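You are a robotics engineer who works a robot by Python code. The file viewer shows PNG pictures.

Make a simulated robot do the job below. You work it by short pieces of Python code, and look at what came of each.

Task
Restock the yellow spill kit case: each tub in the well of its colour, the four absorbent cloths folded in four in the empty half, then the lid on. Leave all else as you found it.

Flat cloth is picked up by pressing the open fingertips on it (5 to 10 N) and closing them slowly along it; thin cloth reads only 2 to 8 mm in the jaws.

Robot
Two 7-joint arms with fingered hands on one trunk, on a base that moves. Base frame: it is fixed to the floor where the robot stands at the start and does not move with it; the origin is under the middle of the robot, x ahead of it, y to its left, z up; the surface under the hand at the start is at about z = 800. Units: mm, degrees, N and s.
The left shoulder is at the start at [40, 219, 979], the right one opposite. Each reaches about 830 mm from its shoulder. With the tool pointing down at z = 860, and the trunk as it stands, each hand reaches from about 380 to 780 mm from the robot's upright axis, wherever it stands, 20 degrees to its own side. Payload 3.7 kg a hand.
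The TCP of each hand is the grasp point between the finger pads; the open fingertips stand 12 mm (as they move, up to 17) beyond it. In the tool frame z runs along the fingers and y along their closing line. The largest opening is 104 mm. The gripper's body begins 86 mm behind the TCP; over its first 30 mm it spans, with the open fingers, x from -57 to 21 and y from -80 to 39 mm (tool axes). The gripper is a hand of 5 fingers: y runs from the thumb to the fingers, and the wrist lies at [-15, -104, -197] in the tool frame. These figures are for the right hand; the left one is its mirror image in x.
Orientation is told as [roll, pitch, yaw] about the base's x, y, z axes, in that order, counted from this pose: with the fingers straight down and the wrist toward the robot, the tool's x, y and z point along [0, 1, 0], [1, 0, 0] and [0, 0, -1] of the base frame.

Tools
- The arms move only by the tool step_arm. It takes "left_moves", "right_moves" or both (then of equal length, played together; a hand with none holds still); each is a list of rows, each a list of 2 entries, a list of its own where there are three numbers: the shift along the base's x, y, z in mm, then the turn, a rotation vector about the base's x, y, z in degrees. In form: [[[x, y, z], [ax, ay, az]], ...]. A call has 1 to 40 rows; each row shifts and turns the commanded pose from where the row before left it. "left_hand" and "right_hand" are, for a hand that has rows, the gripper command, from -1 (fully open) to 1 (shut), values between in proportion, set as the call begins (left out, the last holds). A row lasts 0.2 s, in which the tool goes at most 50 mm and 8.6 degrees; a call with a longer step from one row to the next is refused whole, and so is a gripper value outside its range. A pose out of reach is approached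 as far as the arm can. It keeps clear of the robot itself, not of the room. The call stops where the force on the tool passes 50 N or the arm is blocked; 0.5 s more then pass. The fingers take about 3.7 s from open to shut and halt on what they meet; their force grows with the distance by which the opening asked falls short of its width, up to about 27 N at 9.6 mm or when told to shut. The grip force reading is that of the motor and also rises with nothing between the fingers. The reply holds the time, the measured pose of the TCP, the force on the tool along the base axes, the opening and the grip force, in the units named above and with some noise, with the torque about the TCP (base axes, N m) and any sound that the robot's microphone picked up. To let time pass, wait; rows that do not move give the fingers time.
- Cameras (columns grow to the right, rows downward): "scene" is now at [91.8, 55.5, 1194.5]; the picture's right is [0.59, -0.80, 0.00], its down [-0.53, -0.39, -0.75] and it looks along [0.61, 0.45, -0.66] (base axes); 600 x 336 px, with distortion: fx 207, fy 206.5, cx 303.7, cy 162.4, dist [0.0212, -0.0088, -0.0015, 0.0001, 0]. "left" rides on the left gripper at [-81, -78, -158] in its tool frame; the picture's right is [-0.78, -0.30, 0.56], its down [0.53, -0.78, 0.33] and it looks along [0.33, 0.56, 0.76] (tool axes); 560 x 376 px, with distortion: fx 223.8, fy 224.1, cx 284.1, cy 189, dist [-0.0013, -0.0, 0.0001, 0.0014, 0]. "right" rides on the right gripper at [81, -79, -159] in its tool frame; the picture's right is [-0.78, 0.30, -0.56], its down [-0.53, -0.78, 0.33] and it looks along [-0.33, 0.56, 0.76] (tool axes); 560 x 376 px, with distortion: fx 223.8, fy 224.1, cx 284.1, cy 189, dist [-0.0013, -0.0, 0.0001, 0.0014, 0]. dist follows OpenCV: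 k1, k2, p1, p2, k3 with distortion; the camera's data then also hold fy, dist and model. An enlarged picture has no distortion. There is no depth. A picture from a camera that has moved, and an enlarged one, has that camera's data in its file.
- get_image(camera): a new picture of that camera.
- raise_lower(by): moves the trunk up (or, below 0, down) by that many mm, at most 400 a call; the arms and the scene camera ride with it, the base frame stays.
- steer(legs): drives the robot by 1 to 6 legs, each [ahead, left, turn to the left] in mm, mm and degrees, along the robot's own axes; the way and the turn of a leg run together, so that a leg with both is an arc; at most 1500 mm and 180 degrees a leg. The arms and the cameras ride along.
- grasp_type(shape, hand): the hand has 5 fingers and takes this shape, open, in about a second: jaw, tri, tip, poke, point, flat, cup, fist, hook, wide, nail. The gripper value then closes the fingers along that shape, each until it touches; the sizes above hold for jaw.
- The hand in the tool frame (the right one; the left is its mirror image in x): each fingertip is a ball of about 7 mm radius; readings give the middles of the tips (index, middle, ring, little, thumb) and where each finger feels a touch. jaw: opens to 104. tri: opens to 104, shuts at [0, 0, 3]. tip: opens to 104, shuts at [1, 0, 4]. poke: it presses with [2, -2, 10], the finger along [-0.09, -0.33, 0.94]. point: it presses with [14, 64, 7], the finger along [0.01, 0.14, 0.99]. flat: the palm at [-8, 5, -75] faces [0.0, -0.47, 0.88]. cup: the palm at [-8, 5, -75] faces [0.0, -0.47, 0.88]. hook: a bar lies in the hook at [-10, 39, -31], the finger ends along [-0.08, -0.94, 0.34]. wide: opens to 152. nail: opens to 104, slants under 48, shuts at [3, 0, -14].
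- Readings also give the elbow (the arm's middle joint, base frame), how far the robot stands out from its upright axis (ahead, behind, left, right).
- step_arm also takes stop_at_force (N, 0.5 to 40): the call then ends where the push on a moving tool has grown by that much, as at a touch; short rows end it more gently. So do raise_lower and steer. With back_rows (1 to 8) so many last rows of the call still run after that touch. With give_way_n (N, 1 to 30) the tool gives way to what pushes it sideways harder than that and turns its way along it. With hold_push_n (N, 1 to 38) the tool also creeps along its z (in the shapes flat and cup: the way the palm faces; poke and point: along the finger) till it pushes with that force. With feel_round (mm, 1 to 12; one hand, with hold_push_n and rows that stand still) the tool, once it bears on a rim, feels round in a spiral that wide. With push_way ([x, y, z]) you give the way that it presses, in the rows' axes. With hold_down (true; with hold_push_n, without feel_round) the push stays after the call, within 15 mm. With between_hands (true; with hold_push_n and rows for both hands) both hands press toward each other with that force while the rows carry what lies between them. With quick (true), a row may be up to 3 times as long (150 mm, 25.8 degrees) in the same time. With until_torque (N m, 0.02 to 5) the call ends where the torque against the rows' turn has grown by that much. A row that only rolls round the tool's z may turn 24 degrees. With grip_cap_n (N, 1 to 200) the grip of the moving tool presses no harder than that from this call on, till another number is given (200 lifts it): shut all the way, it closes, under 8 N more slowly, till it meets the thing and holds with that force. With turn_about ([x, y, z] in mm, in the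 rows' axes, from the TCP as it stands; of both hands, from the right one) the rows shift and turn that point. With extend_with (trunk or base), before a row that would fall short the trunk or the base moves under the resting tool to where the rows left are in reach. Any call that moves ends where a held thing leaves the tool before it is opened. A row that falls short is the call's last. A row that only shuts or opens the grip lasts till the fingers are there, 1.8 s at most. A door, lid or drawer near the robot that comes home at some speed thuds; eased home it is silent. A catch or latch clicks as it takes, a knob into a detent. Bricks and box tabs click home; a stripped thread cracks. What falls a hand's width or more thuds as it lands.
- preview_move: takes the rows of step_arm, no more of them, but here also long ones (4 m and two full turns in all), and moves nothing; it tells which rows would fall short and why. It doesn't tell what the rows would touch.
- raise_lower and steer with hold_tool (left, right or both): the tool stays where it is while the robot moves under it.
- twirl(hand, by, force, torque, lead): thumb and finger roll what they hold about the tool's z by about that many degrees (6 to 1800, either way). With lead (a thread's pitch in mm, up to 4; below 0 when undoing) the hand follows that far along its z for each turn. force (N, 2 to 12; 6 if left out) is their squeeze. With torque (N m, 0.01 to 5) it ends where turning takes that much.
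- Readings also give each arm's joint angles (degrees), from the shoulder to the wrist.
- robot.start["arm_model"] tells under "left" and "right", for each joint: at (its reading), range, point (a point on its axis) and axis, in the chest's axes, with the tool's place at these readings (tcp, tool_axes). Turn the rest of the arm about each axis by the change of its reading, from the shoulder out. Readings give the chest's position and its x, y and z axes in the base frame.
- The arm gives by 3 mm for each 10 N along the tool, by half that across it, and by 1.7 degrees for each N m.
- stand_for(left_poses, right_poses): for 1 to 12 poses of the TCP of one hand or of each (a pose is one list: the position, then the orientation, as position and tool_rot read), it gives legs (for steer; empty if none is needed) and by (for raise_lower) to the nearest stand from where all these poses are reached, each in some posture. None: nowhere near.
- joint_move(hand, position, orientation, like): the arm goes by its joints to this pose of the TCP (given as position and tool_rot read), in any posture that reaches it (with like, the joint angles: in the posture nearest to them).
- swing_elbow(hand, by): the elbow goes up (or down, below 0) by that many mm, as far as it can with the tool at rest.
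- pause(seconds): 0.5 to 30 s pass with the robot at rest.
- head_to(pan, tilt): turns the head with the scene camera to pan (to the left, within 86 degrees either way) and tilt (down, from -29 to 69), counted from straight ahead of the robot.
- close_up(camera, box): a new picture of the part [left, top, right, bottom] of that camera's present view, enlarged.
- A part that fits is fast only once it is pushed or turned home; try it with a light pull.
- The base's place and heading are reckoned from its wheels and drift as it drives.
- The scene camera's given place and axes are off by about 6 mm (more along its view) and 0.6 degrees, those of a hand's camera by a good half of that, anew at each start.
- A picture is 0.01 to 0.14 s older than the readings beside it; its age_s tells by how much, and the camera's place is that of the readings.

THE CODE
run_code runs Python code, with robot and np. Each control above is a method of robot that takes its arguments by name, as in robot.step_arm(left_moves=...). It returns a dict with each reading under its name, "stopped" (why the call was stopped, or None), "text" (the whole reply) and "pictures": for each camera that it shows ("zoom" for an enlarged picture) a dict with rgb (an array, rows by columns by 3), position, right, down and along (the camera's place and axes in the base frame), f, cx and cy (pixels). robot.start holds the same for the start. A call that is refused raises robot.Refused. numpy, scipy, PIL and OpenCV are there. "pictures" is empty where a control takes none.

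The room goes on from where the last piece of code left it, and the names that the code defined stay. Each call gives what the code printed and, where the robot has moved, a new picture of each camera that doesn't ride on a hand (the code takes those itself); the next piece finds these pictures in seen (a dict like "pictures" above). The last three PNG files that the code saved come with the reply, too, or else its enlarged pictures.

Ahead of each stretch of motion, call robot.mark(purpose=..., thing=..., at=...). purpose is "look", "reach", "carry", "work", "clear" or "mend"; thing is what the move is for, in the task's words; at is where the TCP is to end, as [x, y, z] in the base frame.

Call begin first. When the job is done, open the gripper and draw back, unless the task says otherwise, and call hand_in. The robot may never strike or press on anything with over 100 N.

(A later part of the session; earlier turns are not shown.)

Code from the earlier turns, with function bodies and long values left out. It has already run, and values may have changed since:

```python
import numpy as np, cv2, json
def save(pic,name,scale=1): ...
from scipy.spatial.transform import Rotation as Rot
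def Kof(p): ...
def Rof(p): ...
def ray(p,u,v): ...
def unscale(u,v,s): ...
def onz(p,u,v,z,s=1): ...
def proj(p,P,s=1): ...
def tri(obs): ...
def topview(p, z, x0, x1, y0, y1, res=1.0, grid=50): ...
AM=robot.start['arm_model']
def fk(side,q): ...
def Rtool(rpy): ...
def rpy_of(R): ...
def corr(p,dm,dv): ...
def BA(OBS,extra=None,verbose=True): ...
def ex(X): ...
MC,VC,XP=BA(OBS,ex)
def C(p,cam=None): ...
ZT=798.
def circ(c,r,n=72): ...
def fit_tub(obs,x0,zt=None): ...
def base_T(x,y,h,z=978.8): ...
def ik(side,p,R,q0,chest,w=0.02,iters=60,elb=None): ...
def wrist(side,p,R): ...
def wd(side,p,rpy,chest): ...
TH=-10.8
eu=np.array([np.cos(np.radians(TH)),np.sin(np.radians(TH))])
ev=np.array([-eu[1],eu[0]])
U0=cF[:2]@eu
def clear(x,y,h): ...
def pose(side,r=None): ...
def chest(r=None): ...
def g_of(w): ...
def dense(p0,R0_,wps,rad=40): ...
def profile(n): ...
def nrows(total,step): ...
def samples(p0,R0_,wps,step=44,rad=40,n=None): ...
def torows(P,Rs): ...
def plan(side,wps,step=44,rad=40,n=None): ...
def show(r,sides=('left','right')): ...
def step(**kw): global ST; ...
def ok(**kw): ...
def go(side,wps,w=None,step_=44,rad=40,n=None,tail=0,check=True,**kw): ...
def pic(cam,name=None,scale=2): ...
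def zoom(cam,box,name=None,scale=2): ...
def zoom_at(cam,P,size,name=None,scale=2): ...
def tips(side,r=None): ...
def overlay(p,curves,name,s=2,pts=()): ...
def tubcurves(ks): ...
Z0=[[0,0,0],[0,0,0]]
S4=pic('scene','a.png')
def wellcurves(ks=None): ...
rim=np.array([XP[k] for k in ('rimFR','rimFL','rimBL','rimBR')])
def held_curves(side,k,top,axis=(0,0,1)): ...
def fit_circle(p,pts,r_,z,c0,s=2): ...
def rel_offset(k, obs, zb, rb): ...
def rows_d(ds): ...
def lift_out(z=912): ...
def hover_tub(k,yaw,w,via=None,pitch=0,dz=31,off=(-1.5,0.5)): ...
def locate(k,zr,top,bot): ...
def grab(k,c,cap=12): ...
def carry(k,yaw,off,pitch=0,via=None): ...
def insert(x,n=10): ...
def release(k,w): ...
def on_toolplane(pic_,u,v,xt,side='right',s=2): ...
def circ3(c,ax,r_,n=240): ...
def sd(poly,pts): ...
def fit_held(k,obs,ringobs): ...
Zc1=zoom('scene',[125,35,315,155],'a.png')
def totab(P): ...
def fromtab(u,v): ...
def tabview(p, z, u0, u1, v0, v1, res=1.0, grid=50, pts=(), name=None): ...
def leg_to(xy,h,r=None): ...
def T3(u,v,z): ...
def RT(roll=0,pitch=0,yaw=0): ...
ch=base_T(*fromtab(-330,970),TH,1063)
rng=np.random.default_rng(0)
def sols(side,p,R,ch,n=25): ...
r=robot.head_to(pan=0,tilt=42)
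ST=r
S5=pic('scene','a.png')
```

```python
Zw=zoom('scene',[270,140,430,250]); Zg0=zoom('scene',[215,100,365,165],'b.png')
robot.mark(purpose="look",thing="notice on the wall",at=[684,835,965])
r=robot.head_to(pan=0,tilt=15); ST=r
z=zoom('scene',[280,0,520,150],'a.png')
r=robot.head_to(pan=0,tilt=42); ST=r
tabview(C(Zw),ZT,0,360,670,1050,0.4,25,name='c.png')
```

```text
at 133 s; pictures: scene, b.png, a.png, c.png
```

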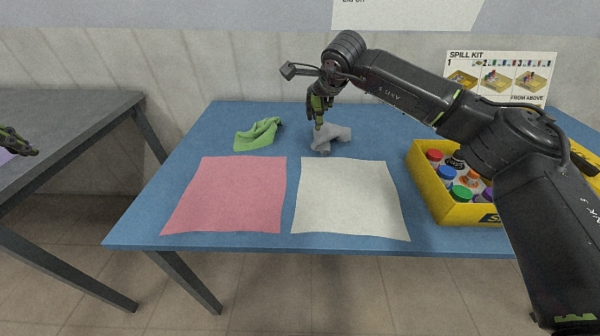

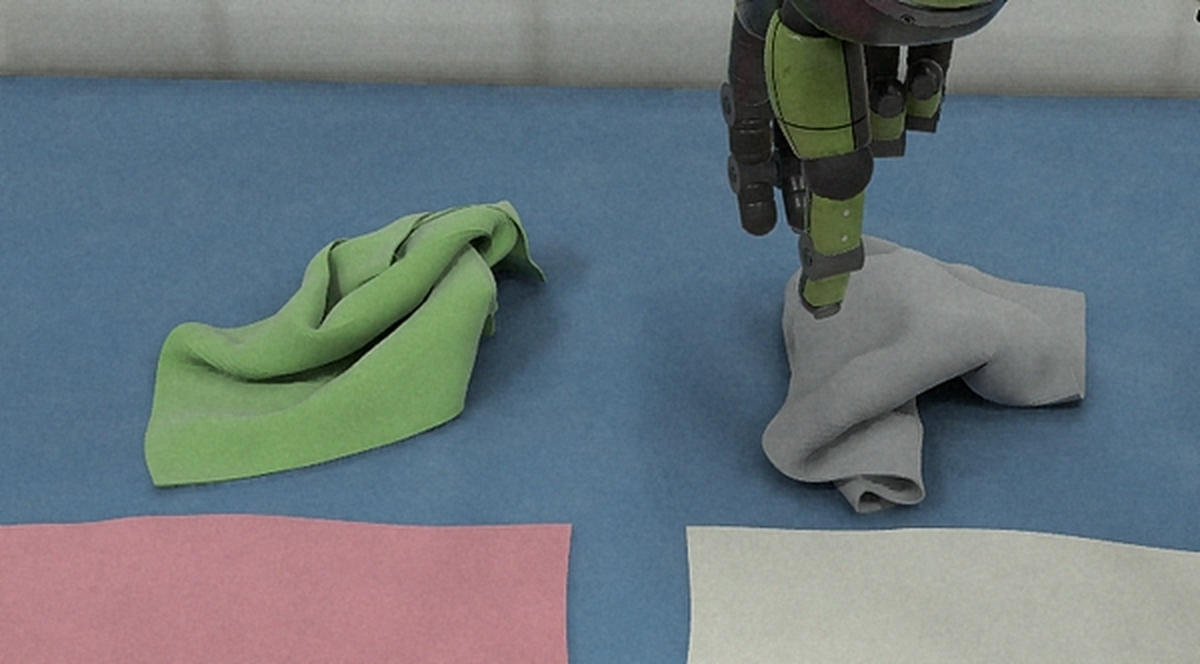

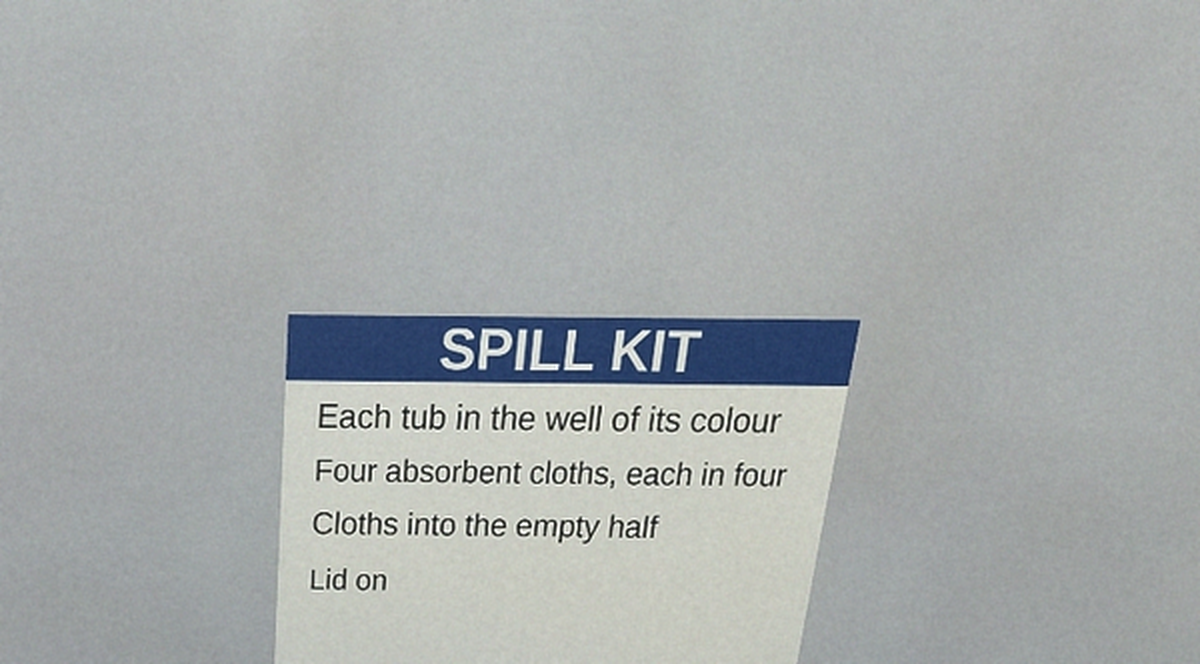

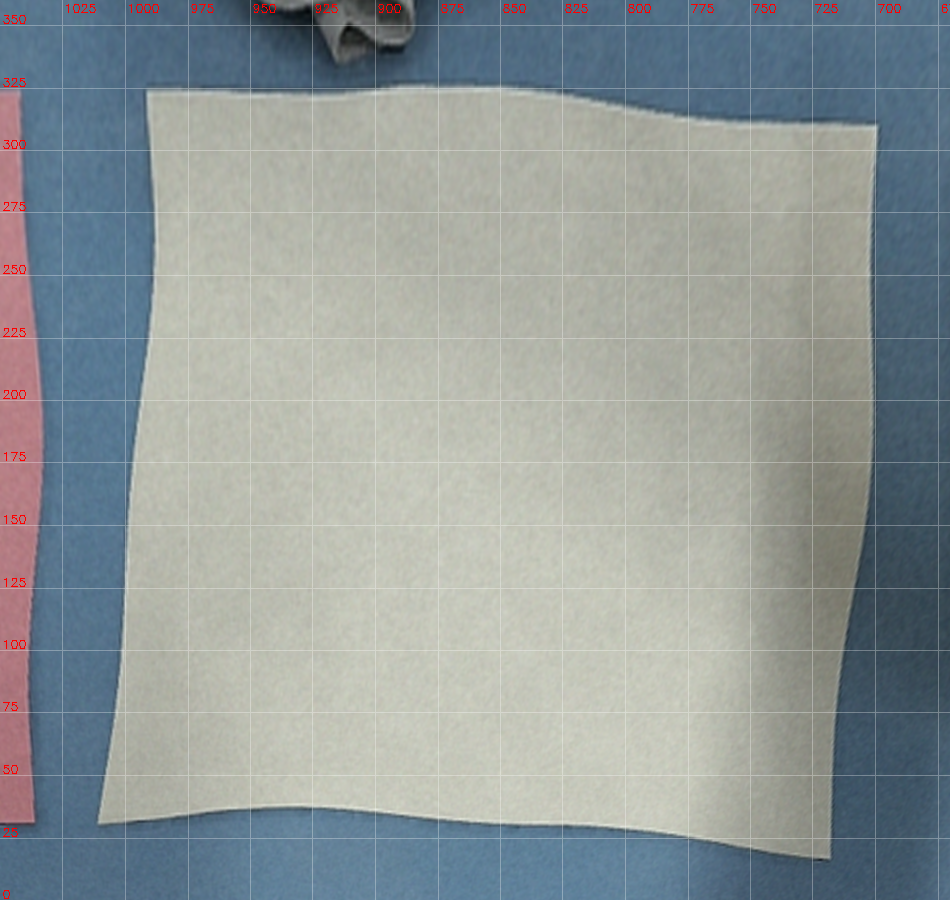

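```python
ch=chest(); q0=np.array(ST['right_joint angles'])
tgt=T3(165,760,990); Rg=RT(0,0,-3.7)
for qs in ([95,45,-90,105,62,-85,60],[80,45,-70,105,55,-90,50]):
    q1,e=ik('right',tgt,Rg,np.array(qs,float),ch,w=0.05); print(q1,e,fk('right',q1)[2][3])
    for s in np.linspace(0,1,11):
        p,R,pts,_=fk('right',q0+(q1-q0)*s); P=ch[0]+ch[1]@p; Rw=ch[1]@R
        cam=P+Rw@[81,-79,-159]
        print('  ',totab(P),round(P[2]),'cam',totab(cam),round(cam[2]),'z',Rw[:,2])
```

```text
[102.7  53.9 -81.4 111.9  71.3 -87.2  61.2] 0.010606504993474455 [ 237.  -466.2   47. ]
   [283.  945.6] 966 cam [ 187.2 1006.2] 1125 z [ 0.  0. -1.]
   [ 249.9 1022.6] 1005 cam [188.9 992.7] 1188 z [-0.   0.6 -0.8]
   [ 221.5 1067.9] 1082 cam [205.8 948.6] 1235 z [-0.1  0.9 -0.4]
   [ 215.2 1070. ] 1172 cam [230.9 889.9] 1245 z [0.  1.  0.2]
   [ 235.9 1032.2] 1244 cam [246.7 839.6] 1215 z [0.3 0.7 0.7]
   [274.  969.8] 1275 cam [237.7 814.3] 1163 z [0.6 0.2 0.8]
   [309.7 902.2] 1256 cam [201.9 816.2] 1118 z [ 0.9 -0.2  0.5]
   [323.4 844.7] 1198 cam [153.7 833.7] 1102 z [ 0.9 -0.4 -0. ]
   [303.1 804. ] 1120 cam [113.7 850.8] 1114 z [ 0.7 -0.4 -0.6]
   [247.6 778.1] 1045 cam [ 94.2 855.9] 1137 z [ 0.4 -0.2 -0.9]
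   [165. 760.] 990 cam [ 91.4 845.9] 1149 z [ 0. -0. -1.]
[ 87.1  50.7 -61.4 111.9  64.6 -97.2  57.2] 0.012204041418456445 [ 254.6 -455.6   -1.6]
   [283.  945.6] 966 cam [ 187.2 1006.2] 1125 z [ 0.  0. -1.]
   [ 250.  1029.9] 1008 cam [187.9 992.6] 1189 z [-0.   0.6 -0.8]
   [ 222.1 1075.6] 1093 cam [204.5 945. ] 1237 z [-0.1  1.  -0.3]
   [ 217.5 1069.8] 1191 cam [229.9 882.7] 1245 z [0.  0.9 0.3]
   [ 240.7 1019.7] 1266 cam [246.8 832.3] 1212 z [0.3 0.6 0.8]
   [280.6 946.9] 1293 cam [239.6 810.9] 1159 z [0.6 0.1 0.8]
   [316.6 875.6] 1266 cam [206.5 817.6] 1116 z [ 0.8 -0.3  0.5]
   [328.9 822.2] 1200 cam [160.7 837.3] 1102 z [ 0.9 -0.5 -0. ]
   [306.1 790.5] 1118 cam [121.3 853.2] 1116 z [ 0.7 -0.4 -0.6]
   [248.3 773.6] 1043 cam [ 99.3 856.2] 1138 z [ 0.4 -0.2 -0.9]
   [165. 760.] 990 cam [ 91.4 845.9] 1149 z [ 0. -0. -1.]
at 133 s; pictures: none, as the robot has not moved
```

```python
def fl(a): return [float(round(v,2)) for v in a]
robot.mark(purpose="reach",thing="white absorbent cloth",at=fl(T3(165,731,808)))
r=robot.joint_move(hand='right',position=fl(T3(165,735,925)),orientation=[0,0,TH-3.7],like=[95,55,-88,112,61,-78,62]); ST=r; show(r)
r=robot.grasp_type(shape='tri',hand='left'); ST=r; print(r['left_fingertips'])
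def plan2(wl,wr,step_=44,rad=40):
    n=max(nrows(dense(*pose('left'),wl,rad)[0][-1],step_),nrows(dense(*pose('right'),wr,rad)[0][-1],step_))
    return dict(left_moves=plan('left',wl,step_,rad,n),right_moves=plan('right',wr,step_,rad,n))
a=plan2([(T3(170,1010,880),RT(0,0,-3.7)),(T3(176,980,825),RT(0,0,-3.7))],[(T3(165,731,825),RT(0,0,-3.7))])
print(robot.preview_move(**a)['text'])
```

```text
t 138.3 stopped: None
  left [507.4, 1417.2, 1024.3] [-0.2, 0.6, -10.1] F [0.1, 0.1, 0.2] w 103.7 gf 0.1 elb [213.0, 1496.0, 1009.0] q [-11.8, 78.3, 58.0, 106.0, 85.1, -100.8, 6.3]
  right [527.7, 647.6, 925.3] [-0.2, 0.0, -14.3] F [0.2, 0.1, 0.1] w 37.3 gf 0.0 elb [206.8, 465.0, 1074.0] q [94.3, 59.7, -82.5, 115.1, 64.8, -80.5, 60.3]
[[-8.5, 57.8, 3.0], [9.3, 59.2, 4.1], [25.6, -7.9, -50.6], [36.2, -9.2, -57.4], [0.0, -59.5, 1.6]]
left hand would fall short: row 12, 13, 14, 15 (row 12: joint 1, 2 at its end (1 is at the shoulder); short by 26.0 mm and 0.0 degrees; another posture of the arm reaches the last pose; with extend_with the robot looks for a place from which the rows are in reach)
left fingertips at the last pose, as now bent (base frame): [[638.0, 862.0, 823.0], [644.0, 879.0, 822.0], [583.0, 912.0, 877.0], [584.0, 923.0, 883.0], [526.0, 900.0, 824.0]]
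right fingertips at the last pose, as now bent (base frame): [[554.0, 646.0, 820.0], [551.0, 629.0, 820.0], [514.0, 621.0, 880.0], [510.0, 611.0, 886.0], [501.0, 651.0, 821.0]]
at 139 s; pictures: scene
```

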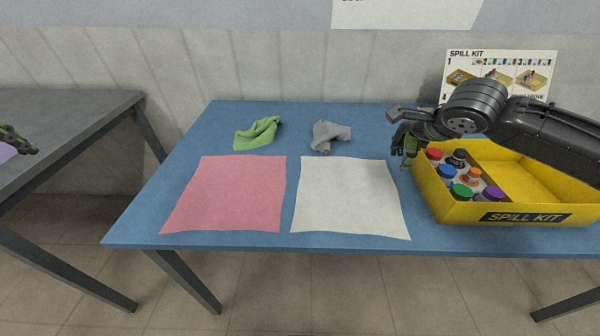

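```python
ch=chest(); q0=np.array(ST['left_joint angles'])
tgt=T3(176,990,925); Rg=RT(0,0,-3.7)
def jpath(side,q0,q1):
    for s in np.linspace(0,1,9):
        p,R,pts,_=fk(side,q0+(q1-q0)*s); P=ch[0]+ch[1]@p; Rw=ch[1]@R; E=ch[0]+ch[1]@pts[3]
        print('  ',totab(P),round(P[2]),'elb',totab(E),round(E[2]),'z',Rw[:,2])
q1,e=ik('left',tgt,Rg,np.array([92,22,-88,104,55,-88,85.]),ch,w=0.05); print(q1,e); jpath('left',q0,q1)
Zc2=zoom('scene',[215,100,365,165])
```

```text
[ 95.5  21.3 -84.7 100.9  60.6 -86.4  75. ] 0.01227412273016189
   [   0.4 1485. ] 1026 elb [-302.9 1508.1] 1010 z [-0. -0. -1.]
   [  26.7 1463.3] 973 elb [-285.5 1498.7] 969 z [-0.1 -0.2 -1. ]
   [  65.7 1413.8] 932 elb [-251.1 1483.3] 936 z [-0.1 -0.3 -0.9]
   [ 108.4 1340.9] 909 elb [-203.6 1462. ] 917 z [-0.2 -0.4 -0.9]
   [ 144.  1252.9] 904 elb [-149.2 1435.3] 917 z [-0.3 -0.4 -0.9]
   [ 164.9 1161.8] 911 elb [ -95.2 1404. ] 936 z [-0.3 -0.4 -0.9]
   [ 171.2 1080.2] 920 elb [ -48.6 1369.2] 974 z [-0.3 -0.3 -0.9]
   [ 170.7 1020.1] 924 elb [ -15.4 1332.2] 1027 z [-0.2 -0.2 -1. ]
   [176. 990.] 925 elb [   0.2 1294.1] 1089 z [ 0. -0. -1.]
at 139 s; pictures: 205_zoom.png
```

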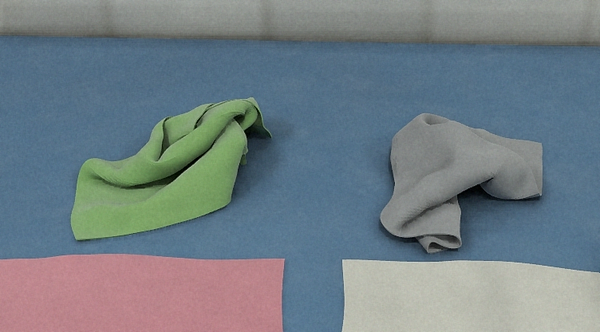

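```python
r=robot.joint_move(hand='left',position=fl(T3(176,990,925)),orientation=[0,0,TH-3.7],like=fl(q1)); ST=r; show(r)
def go2(wl,wr,w=None,step_=44,rad=40,tail=0,check=True,**kw):
    a=plan2(wl,wr,step_,rad)
    for k in a: a[k]=a[k]+[Z0]*tail
    if check and not ok(**a): raise RuntimeError('not in reach')
    if w is not None: a['left_hand']=a['right_hand']=g_of(w)
    return step(**a,**kw)
r=go2([(T3(176,979,822),RT(0,0,-3.7))],[(T3(165,731,822),RT(0,0,-3.7))],w=46,step_=18,tail=3)
print(r['left_fingertips'],r['right_fingertips'])
S=pic('scene'); zw=zoom('scene',[250,110,450,250],'a.png'); pic('left','b.png'); pic('right','c.png');
```

```text
t 144.3 stopped: None
  left [587.0, 896.0, 925.1] [0.0, 0.1, -14.5] F [-0.1, 0.0, 0.3] w 102.1 gf 0.1 elb [472.1, 1228.1, 1078.9] q [92.7, 21.1, -81.7, 101.2, 58.5, -88.7, 73.9]
  right [528.1, 645.8, 924.2] [-0.1, 0.1, -14.3] F [0.0, 0.2, 0.1] w 37.3 gf 0.1 elb [207.0, 464.0, 1075.9] q [93.9, 59.8, -82.7, 115.4, 64.3, -80.1, 60.6]
t 147.5 stopped: None
  left [583.9, 885.8, 822.1] [0.1, 0.1, -14.6] F [0.1, 0.1, 0.1] w 45.1 gf 0.1 elb [470.9, 1220.9, 1025.0] q [82.9, 19.8, -89.2, 100.9, 46.8, -81.7, 79.3]
  right [527.0, 645.2, 822.9] [0.0, -0.3, -14.8] F [0.0, 0.0, 0.2] w 44.0 gf 0.1 elb [202.1, 463.1, 1037.0] q [81.3, 60.6, -87.5, 116.6, 49.8, -70.5, 67.4]
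   ["left joints allow a turn about the tool's z of: [150.0, -130.0]", "right joints allow a turn about the tool's z of: [120.0, -210.0]"]
[[-9.2, 30.0, 4.3], [7.9, 29.6, 3.7], [25.4, -7.3, -55.2], [35.1, -8.2, -61.6], [0.1, -31.3, 3.1]] [[8.8, 30.1, 3.9], [-8.9, 30.0, 4.2], [-25.1, -6.6, -56.5], [-36.2, -8.9, -61.2], [-0.2, -31.0, 3.3]]
at 147 s; pictures: scene, a.png, b.png, c.png
```

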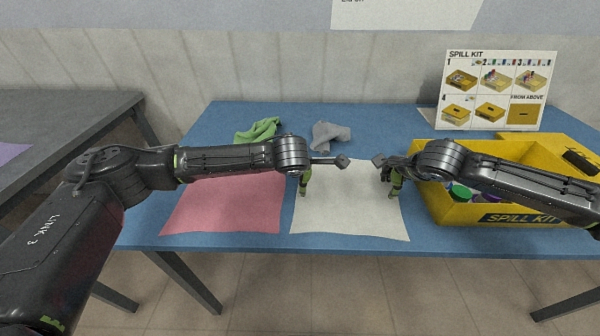

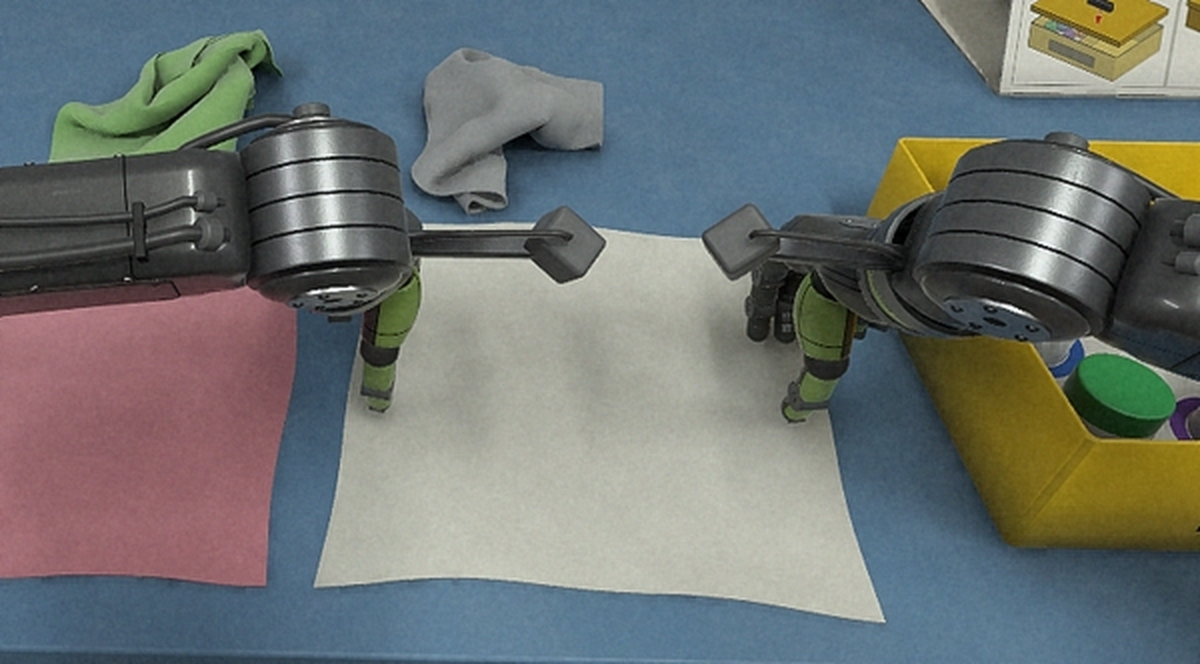

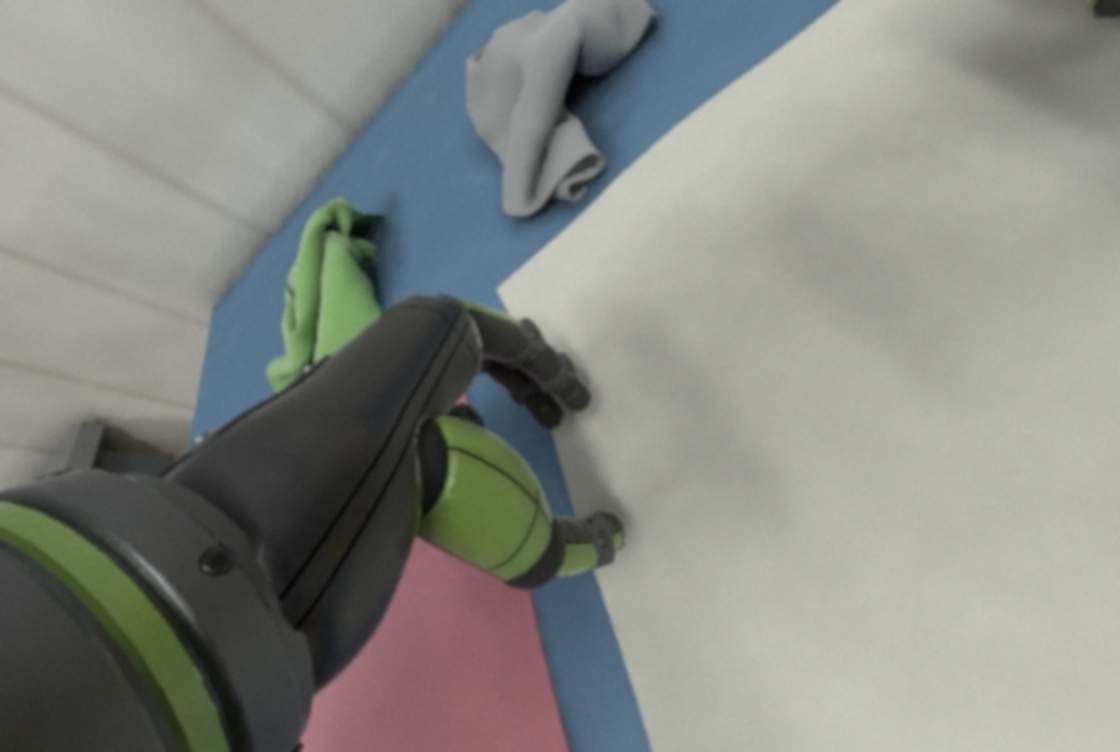

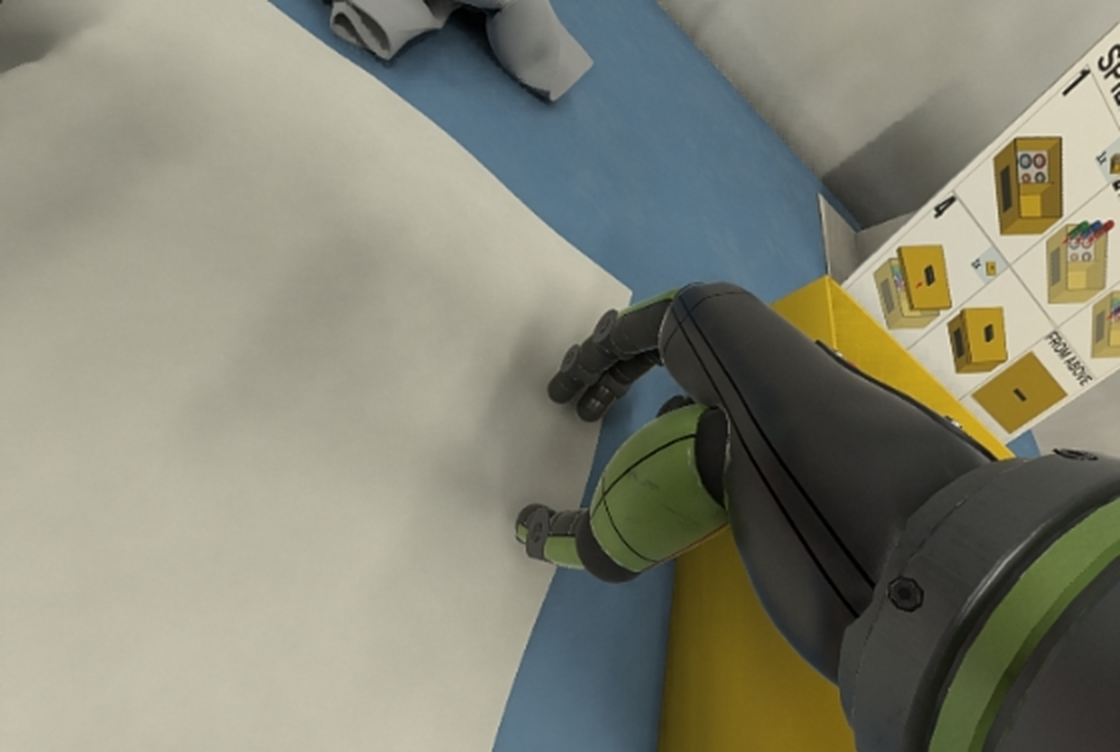

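```python
robot.mark(purpose="work",thing="white absorbent cloth: first fold",at=fl(T3(170,855,808)))
rw=rows_d([[0,0,-4],[0,0,-3]])+[Z0]*4
r=step(left_moves=rw,right_moves=rw,hold_push_n=7,grip_cap_n=200)
```

```text
t 149.4 stopped: None
  left [584.3, 884.8, 811.7] [0.1, -0.2, -14.7] F [-0.9, 0.7, 7.1] w 46.2 gf 0.0 elb [470.1, 1220.0, 1018.1] q [81.7, 19.6, -89.8, 100.2, 45.2, -80.7, 79.5]
  right [526.9, 646.0, 808.9] [0.2, 0.1, -14.8] F [-0.5, 0.7, 6.3] w 46.2 gf 0.0 elb [203.1, 464.2, 1031.0] q [79.4, 60.2, -87.9, 115.6, 48.3, -69.1, 67.9]
   ["left joints allow a turn about the tool's z of: [150.0, -130.0]", "right joints allow a turn about the tool's z of: [120.0, -210.0]"]
at 149 s; pictures: scene
```

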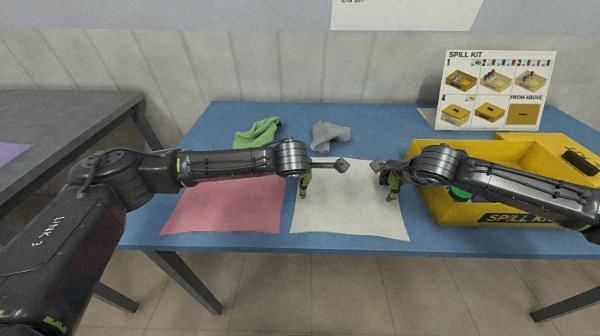

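```python
r=step(left_moves=[Z0]*10,right_moves=[Z0]*10,left_hand=1,right_hand=1,hold_push_n=7)
print(r['left_fingertips'],r['right_fingertips'])
zw=zoom('scene',[250,110,450,250],'a.png'); zoom_at('left',pose('left')[0],200,'b.png'); zoom_at('right',pose('right')[0],200,'c.png');
```

```text
t 153.5 stopped: None
  left [583.2, 885.0, 811.6] [-0.1, -0.1, -14.7] F [-0.5, 0.4, 7.0] w 0.0 gf 26.6 elb [470.1, 1220.1, 1016.9] q [81.5, 19.7, -89.6, 100.4, 45.3, -80.8, 79.6]
  right [527.6, 645.6, 811.2] [0.2, -0.3, -14.8] F [-0.1, 0.4, 7.2] w 0.0 gf 26.5 elb [201.9, 464.0, 1031.0] q [79.5, 60.3, -87.6, 115.8, 48.1, -69.1, 67.9]
   ["left joints allow a turn about the tool's z of: [150.0, -130.0]", "right joints allow a turn about the tool's z of: [120.0, -210.0]"]
[[-10.3, 1.7, 4.4], [9.0, -2.8, 1.8], [25.8, -3.7, -65.8], [36.8, -5.1, -69.3], [-1.6, -10.1, 2.5]] [[8.4, -3.4, 2.3], [-8.7, -2.9, 1.7], [-24.9, -4.8, -66.4], [-37.1, -5.9, -70.6], [0.4, -13.6, 0.7]]
at 154 s; pictures: scene, a.png, b.png, c.png
```

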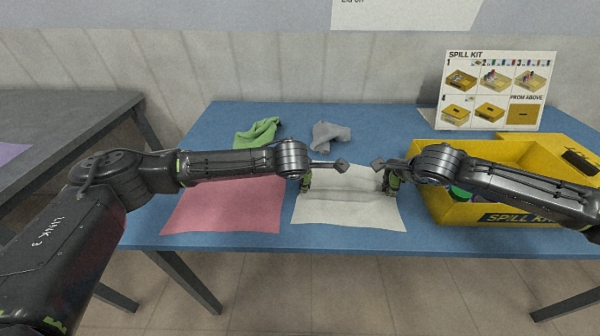

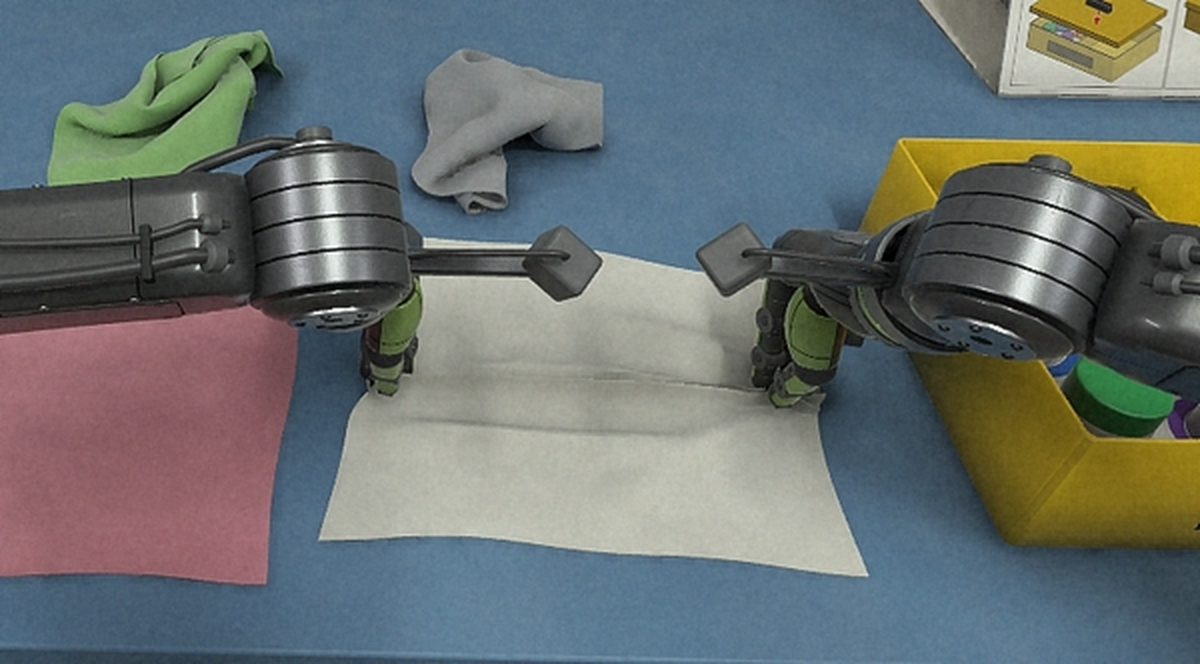

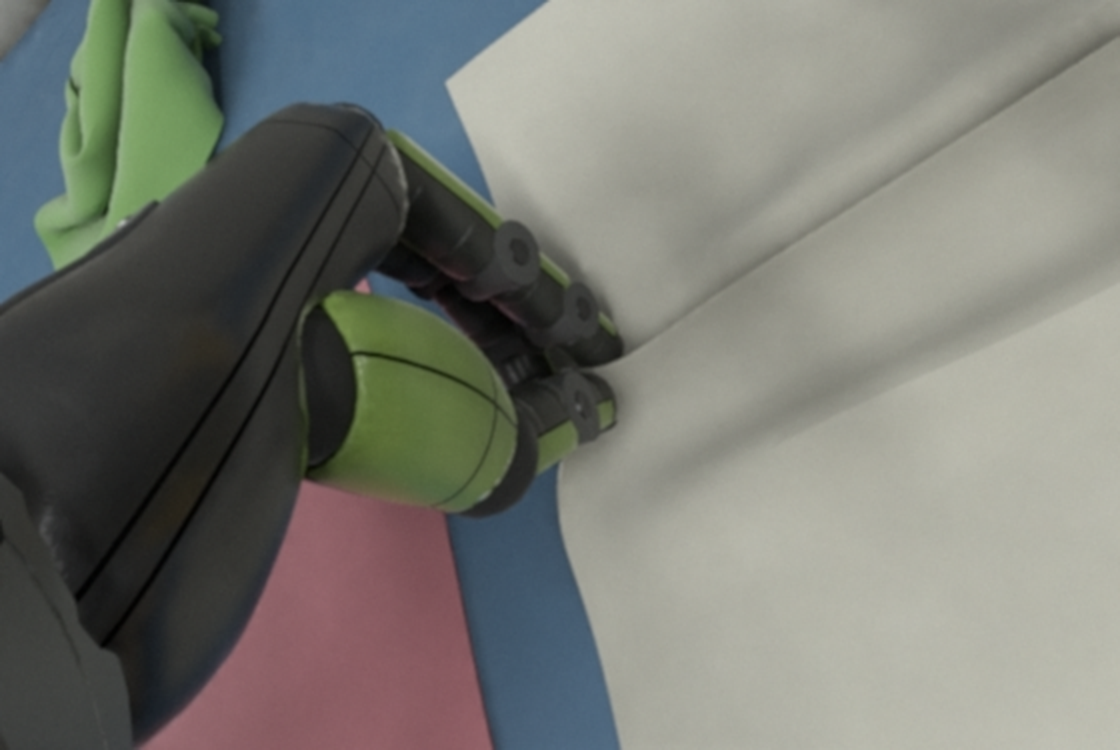

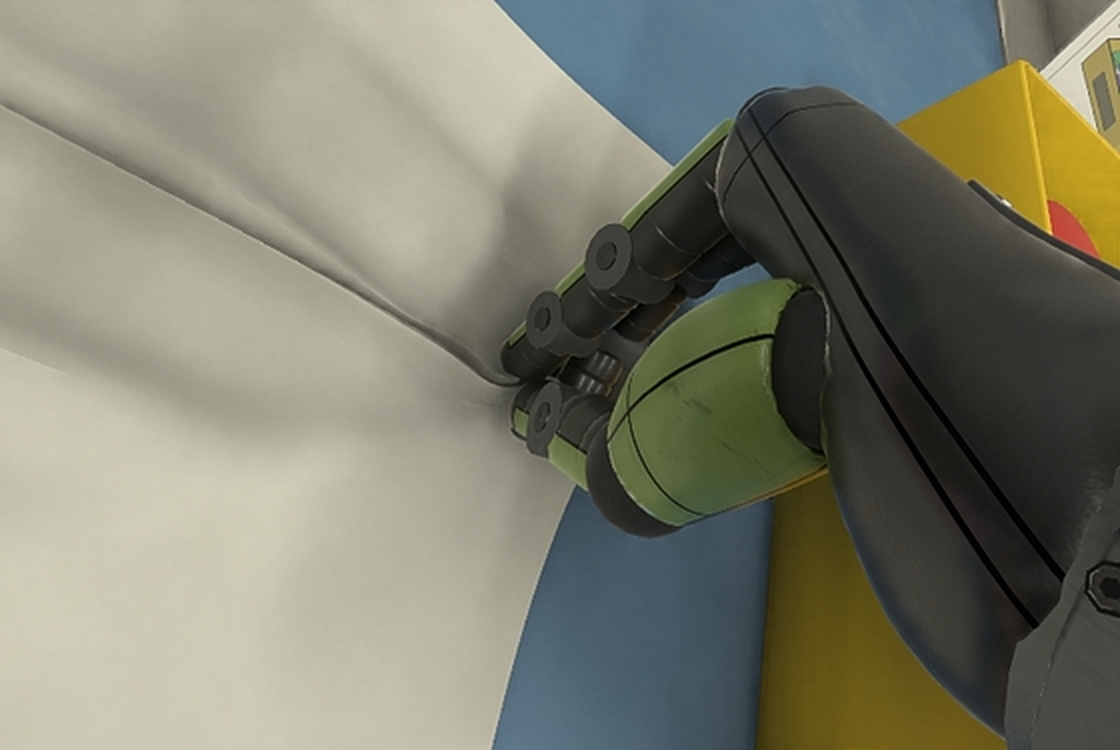

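```python
def both(dlist,step_=25,rad=30,Rl=None,Rr=None,**kw):
    # dlist: table-axes offsets (du,dv,dz) from the present pose, same for both hands
    pl,RL=pose('left'); pr,RR=pose('right'); f=lambda d:np.array([*(d[0]*eu+d[1]*ev),d[2]])
    return go2([(pl+f(d),None) for d in dlist],[(pr+f(d),None) for d in dlist],step_=step_,rad=rad,**kw)
r=both([(0,0,60),(25,0,175)],step_=20)
zw=zoom('scene',[230,60,470,250],'a.png'); pic('left','b.png'); pic('right','c.png');
```

```text
t 156.1 stopped: None
  left [608.5, 880.1, 983.2] [0.0, 0.2, -14.5] F [-0.1, -0.7, 0.0] w 0.0 gf 27.1 elb [470.9, 1203.0, 1107.0] q [97.8, 16.6, -77.6, 90.9, 63.1, -90.9, 67.0]
  right [551.7, 641.5, 982.7] [0.2, -0.1, -14.7] F [0.1, 1.0, 0.3] w 0.0 gf 27.1 elb [229.2, 476.0, 1092.9] q [98.0, 55.0, -77.4, 106.7, 69.3, -85.8, 54.8]
   ["left joints allow a turn about the tool's z of: [120.0, -90.0]", "right joints allow a turn about the tool's z of: [140.0, -130.0]"]
at 157 s; pictures: scene, a.png, b.png, c.png
```

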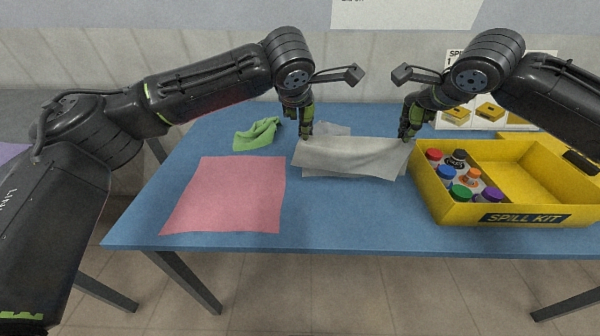

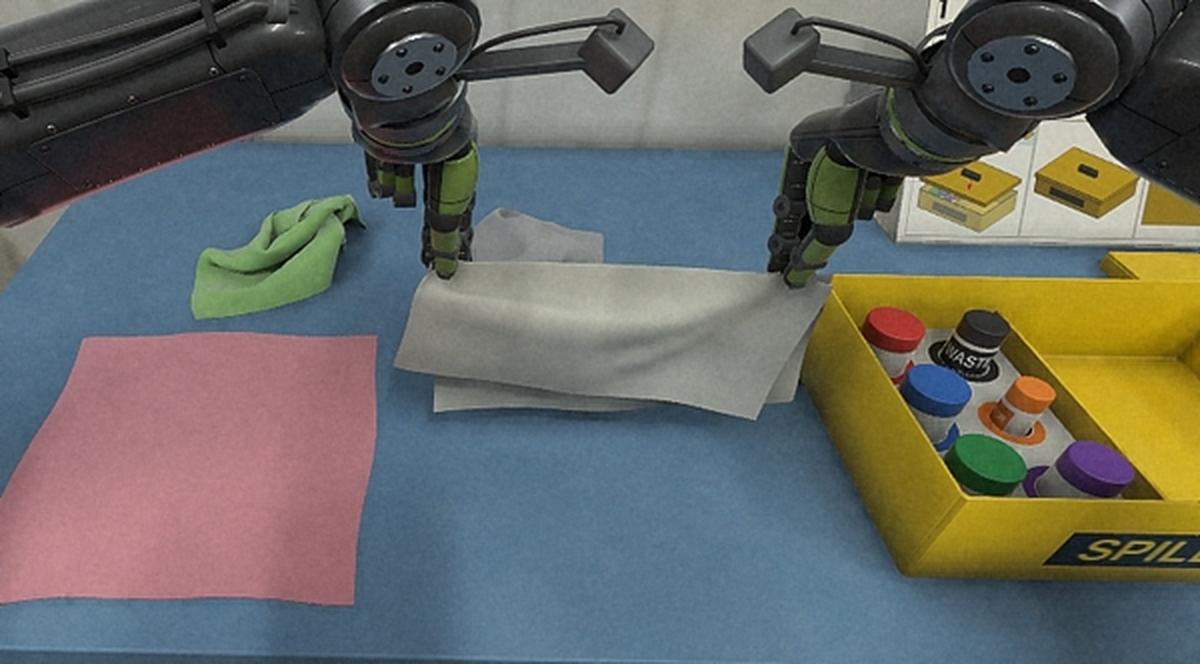

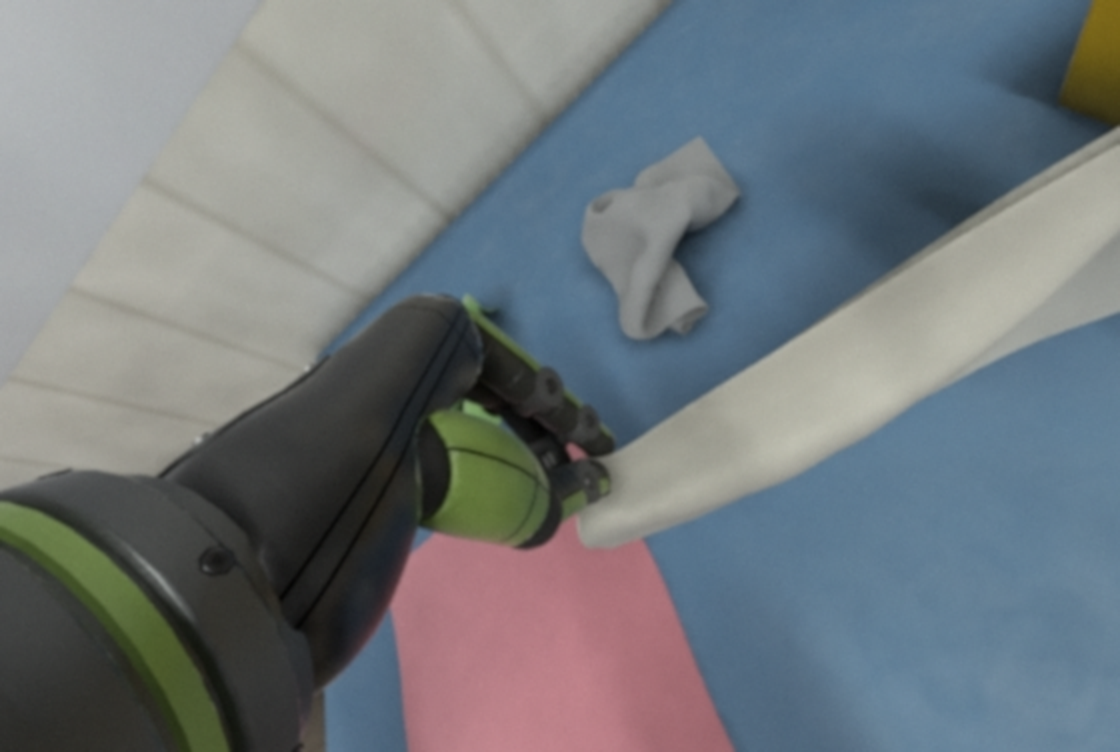

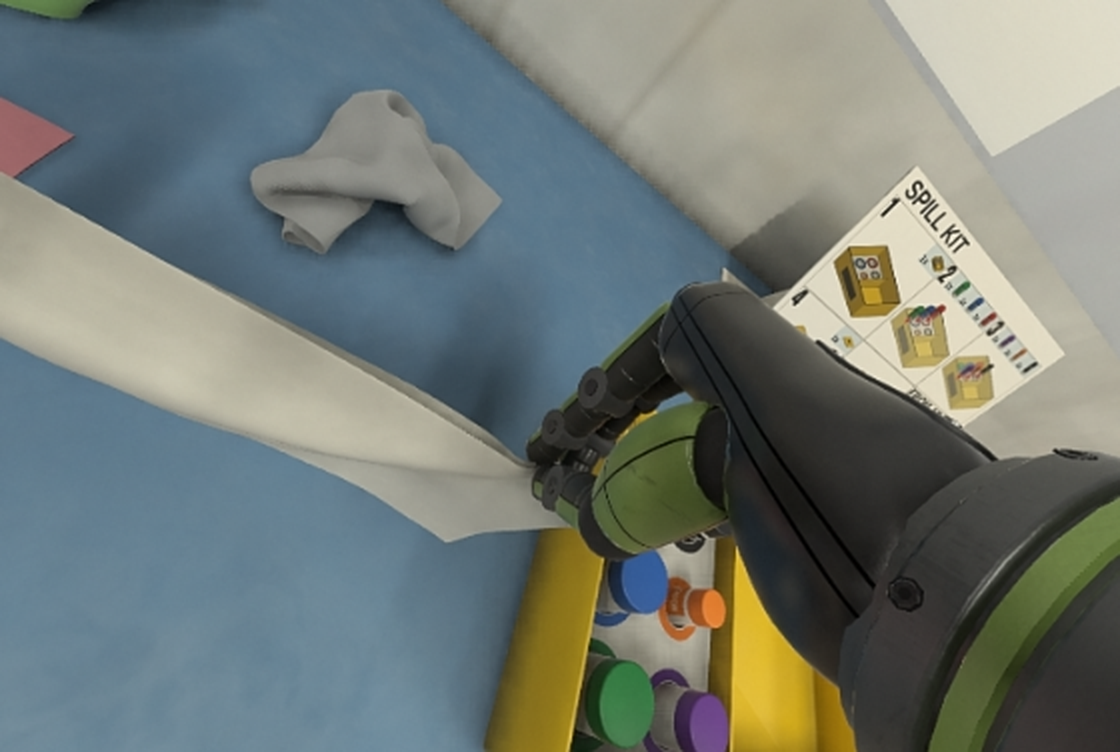

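```python
Rp=pic('right'); 
X,e=tri([(C(zw),757,420,2),(C(Rp),447,542,2)]); print('near R corner',totab(X),X[2],e)
print('hands',totab(pose('left')[0]),totab(pose('right')[0]))
for nm,(u,v) in dict(nl=(394,367),nr=(757,420),fl=(433,412),fr=(795,401)).items():
    print(nm,[(z,totab(onz(C(zw),u,v,z,2)).round().tolist()) for z in (830,850,870)])
zoom_at('right',pose('right')[0]+[0,20,-15],110,'a.png'); zoom_at('scene',pose('right')[0]+[0,20,-35],150,'b.png'); zoom_at('scene',pose('left')[0]+[0,-20,-35],150,'c.png');
```

```text
near R corner [164.9 727.4] 852.5504635729201 [0.7, 0.7]
hands [200.7 978.5] [189.6 733.5]
nl [(830, [244.0, 1019.0]), (850, [222.0, 1017.0]), (870, [201.0, 1015.0])]
nr [(830, [186.0, 713.0]), (850, [167.0, 725.0]), (870, [148.0, 737.0])]
fl [(830, [189.0, 983.0]), (850, [170.0, 983.0]), (870, [151.0, 983.0])]
fr [(830, [209.0, 674.0]), (850, [189.0, 687.0]), (870, [169.0, 701.0])]
at 157 s; pictures: a.png, b.png, c.png
```

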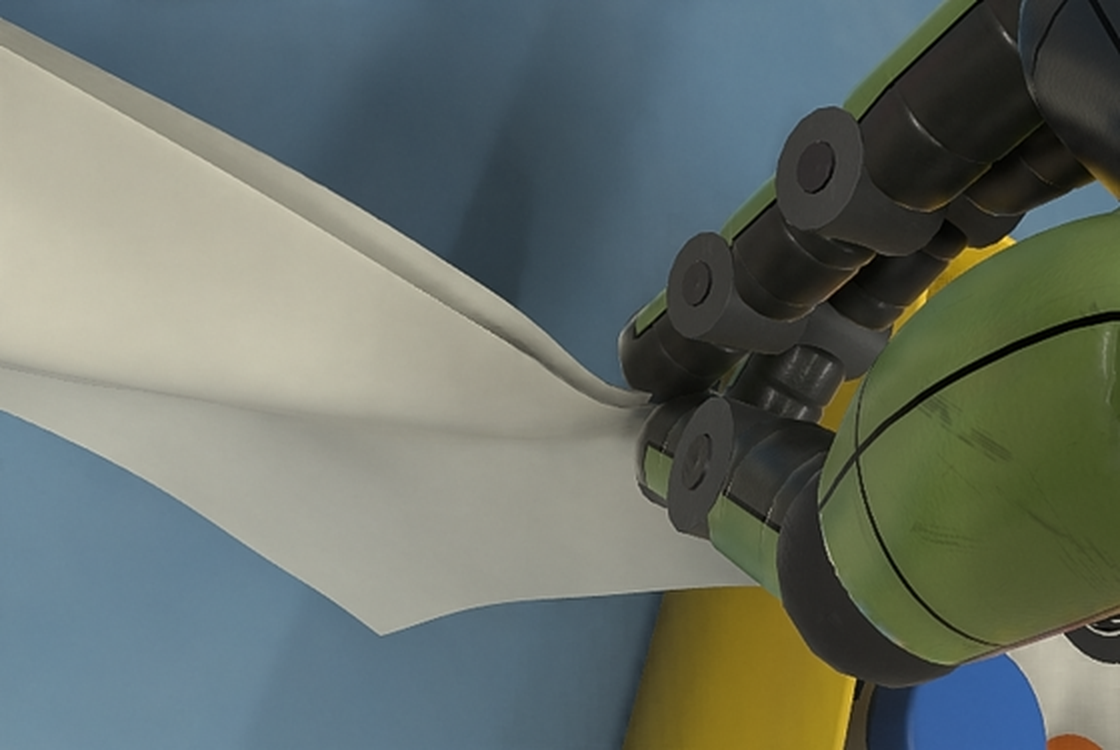

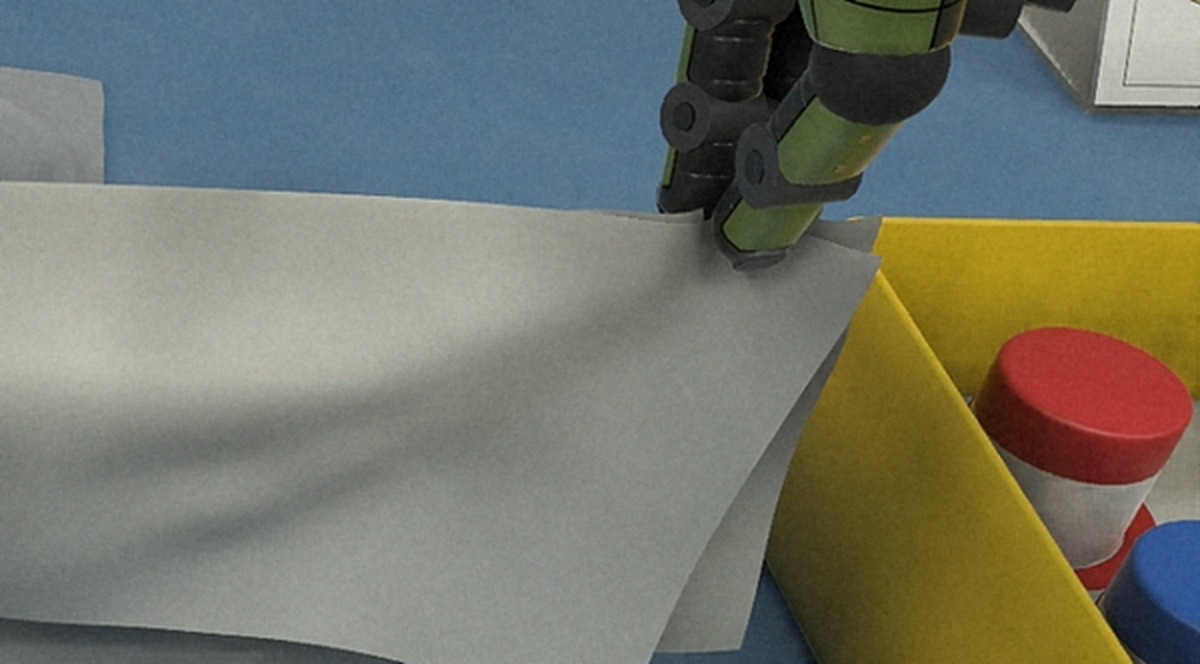

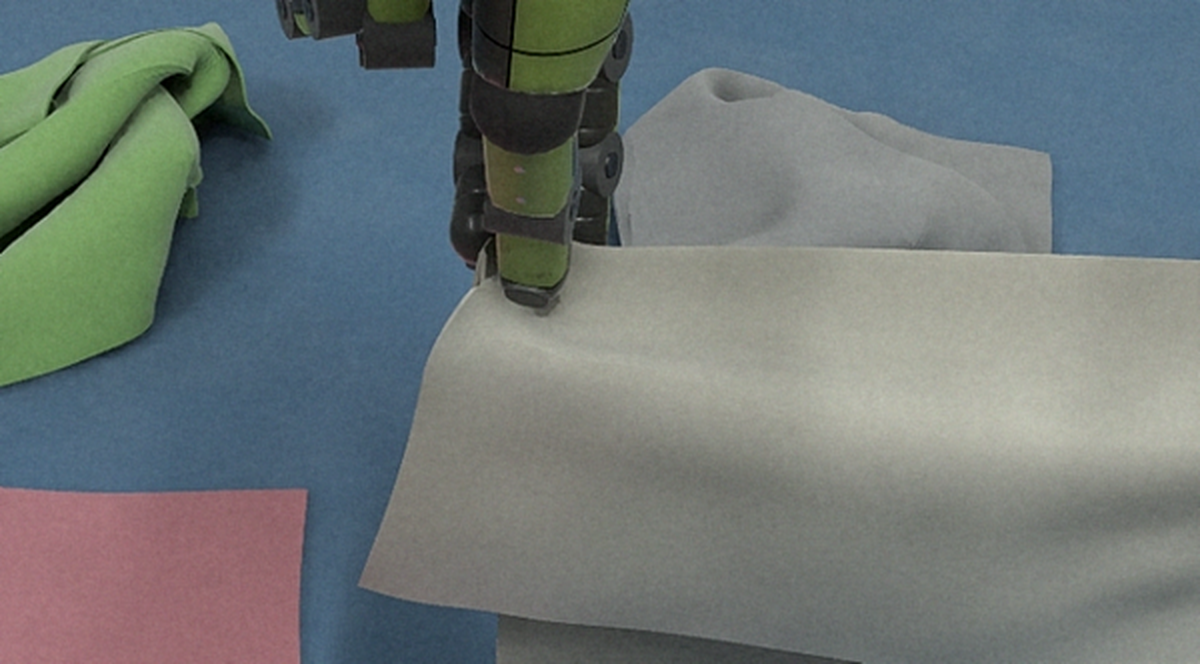

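```python
a=plan2(*[[(pose(s)[0]+np.array([*(du*eu),dz]),None) for du,dz in [(75,-25),(62,-45),(-90,-163)]] for s in ('left','right')],step_=18,rad=15)
print(ok(**a),len(a['left_moves']))
r=step(**a)
zw=zoom('scene',[250,110,450,250],'a.png'); pic('left','b.png'); pic('right','c.png');
```

```text
True 18
t 161.5 stopped: None
  left [519.8, 897.5, 820.1] [0.0, 0.0, -14.5] F [-0.1, -0.8, 0.1] w 0.0 gf 27.1 elb [469.2, 1229.0, 1017.0] q [81.4, 21.3, -89.6, 114.5, 44.5, -89.9, 88.5]
  right [463.1, 658.1, 819.6] [0.2, -0.1, -14.8] F [0.4, 0.8, 0.3] w 0.0 gf 26.7 elb [164.1, 449.8, 1035.0] q [78.1, 67.6, -86.5, 130.5, 46.2, -74.3, 73.6]
   ["left joints allow a turn about the tool's z of: [230.0, -100.0]", "right joints allow a turn about the tool's z of: [100.0, -230.0]"]
at 161 s; pictures: scene, a.png, b.png, c.png
```

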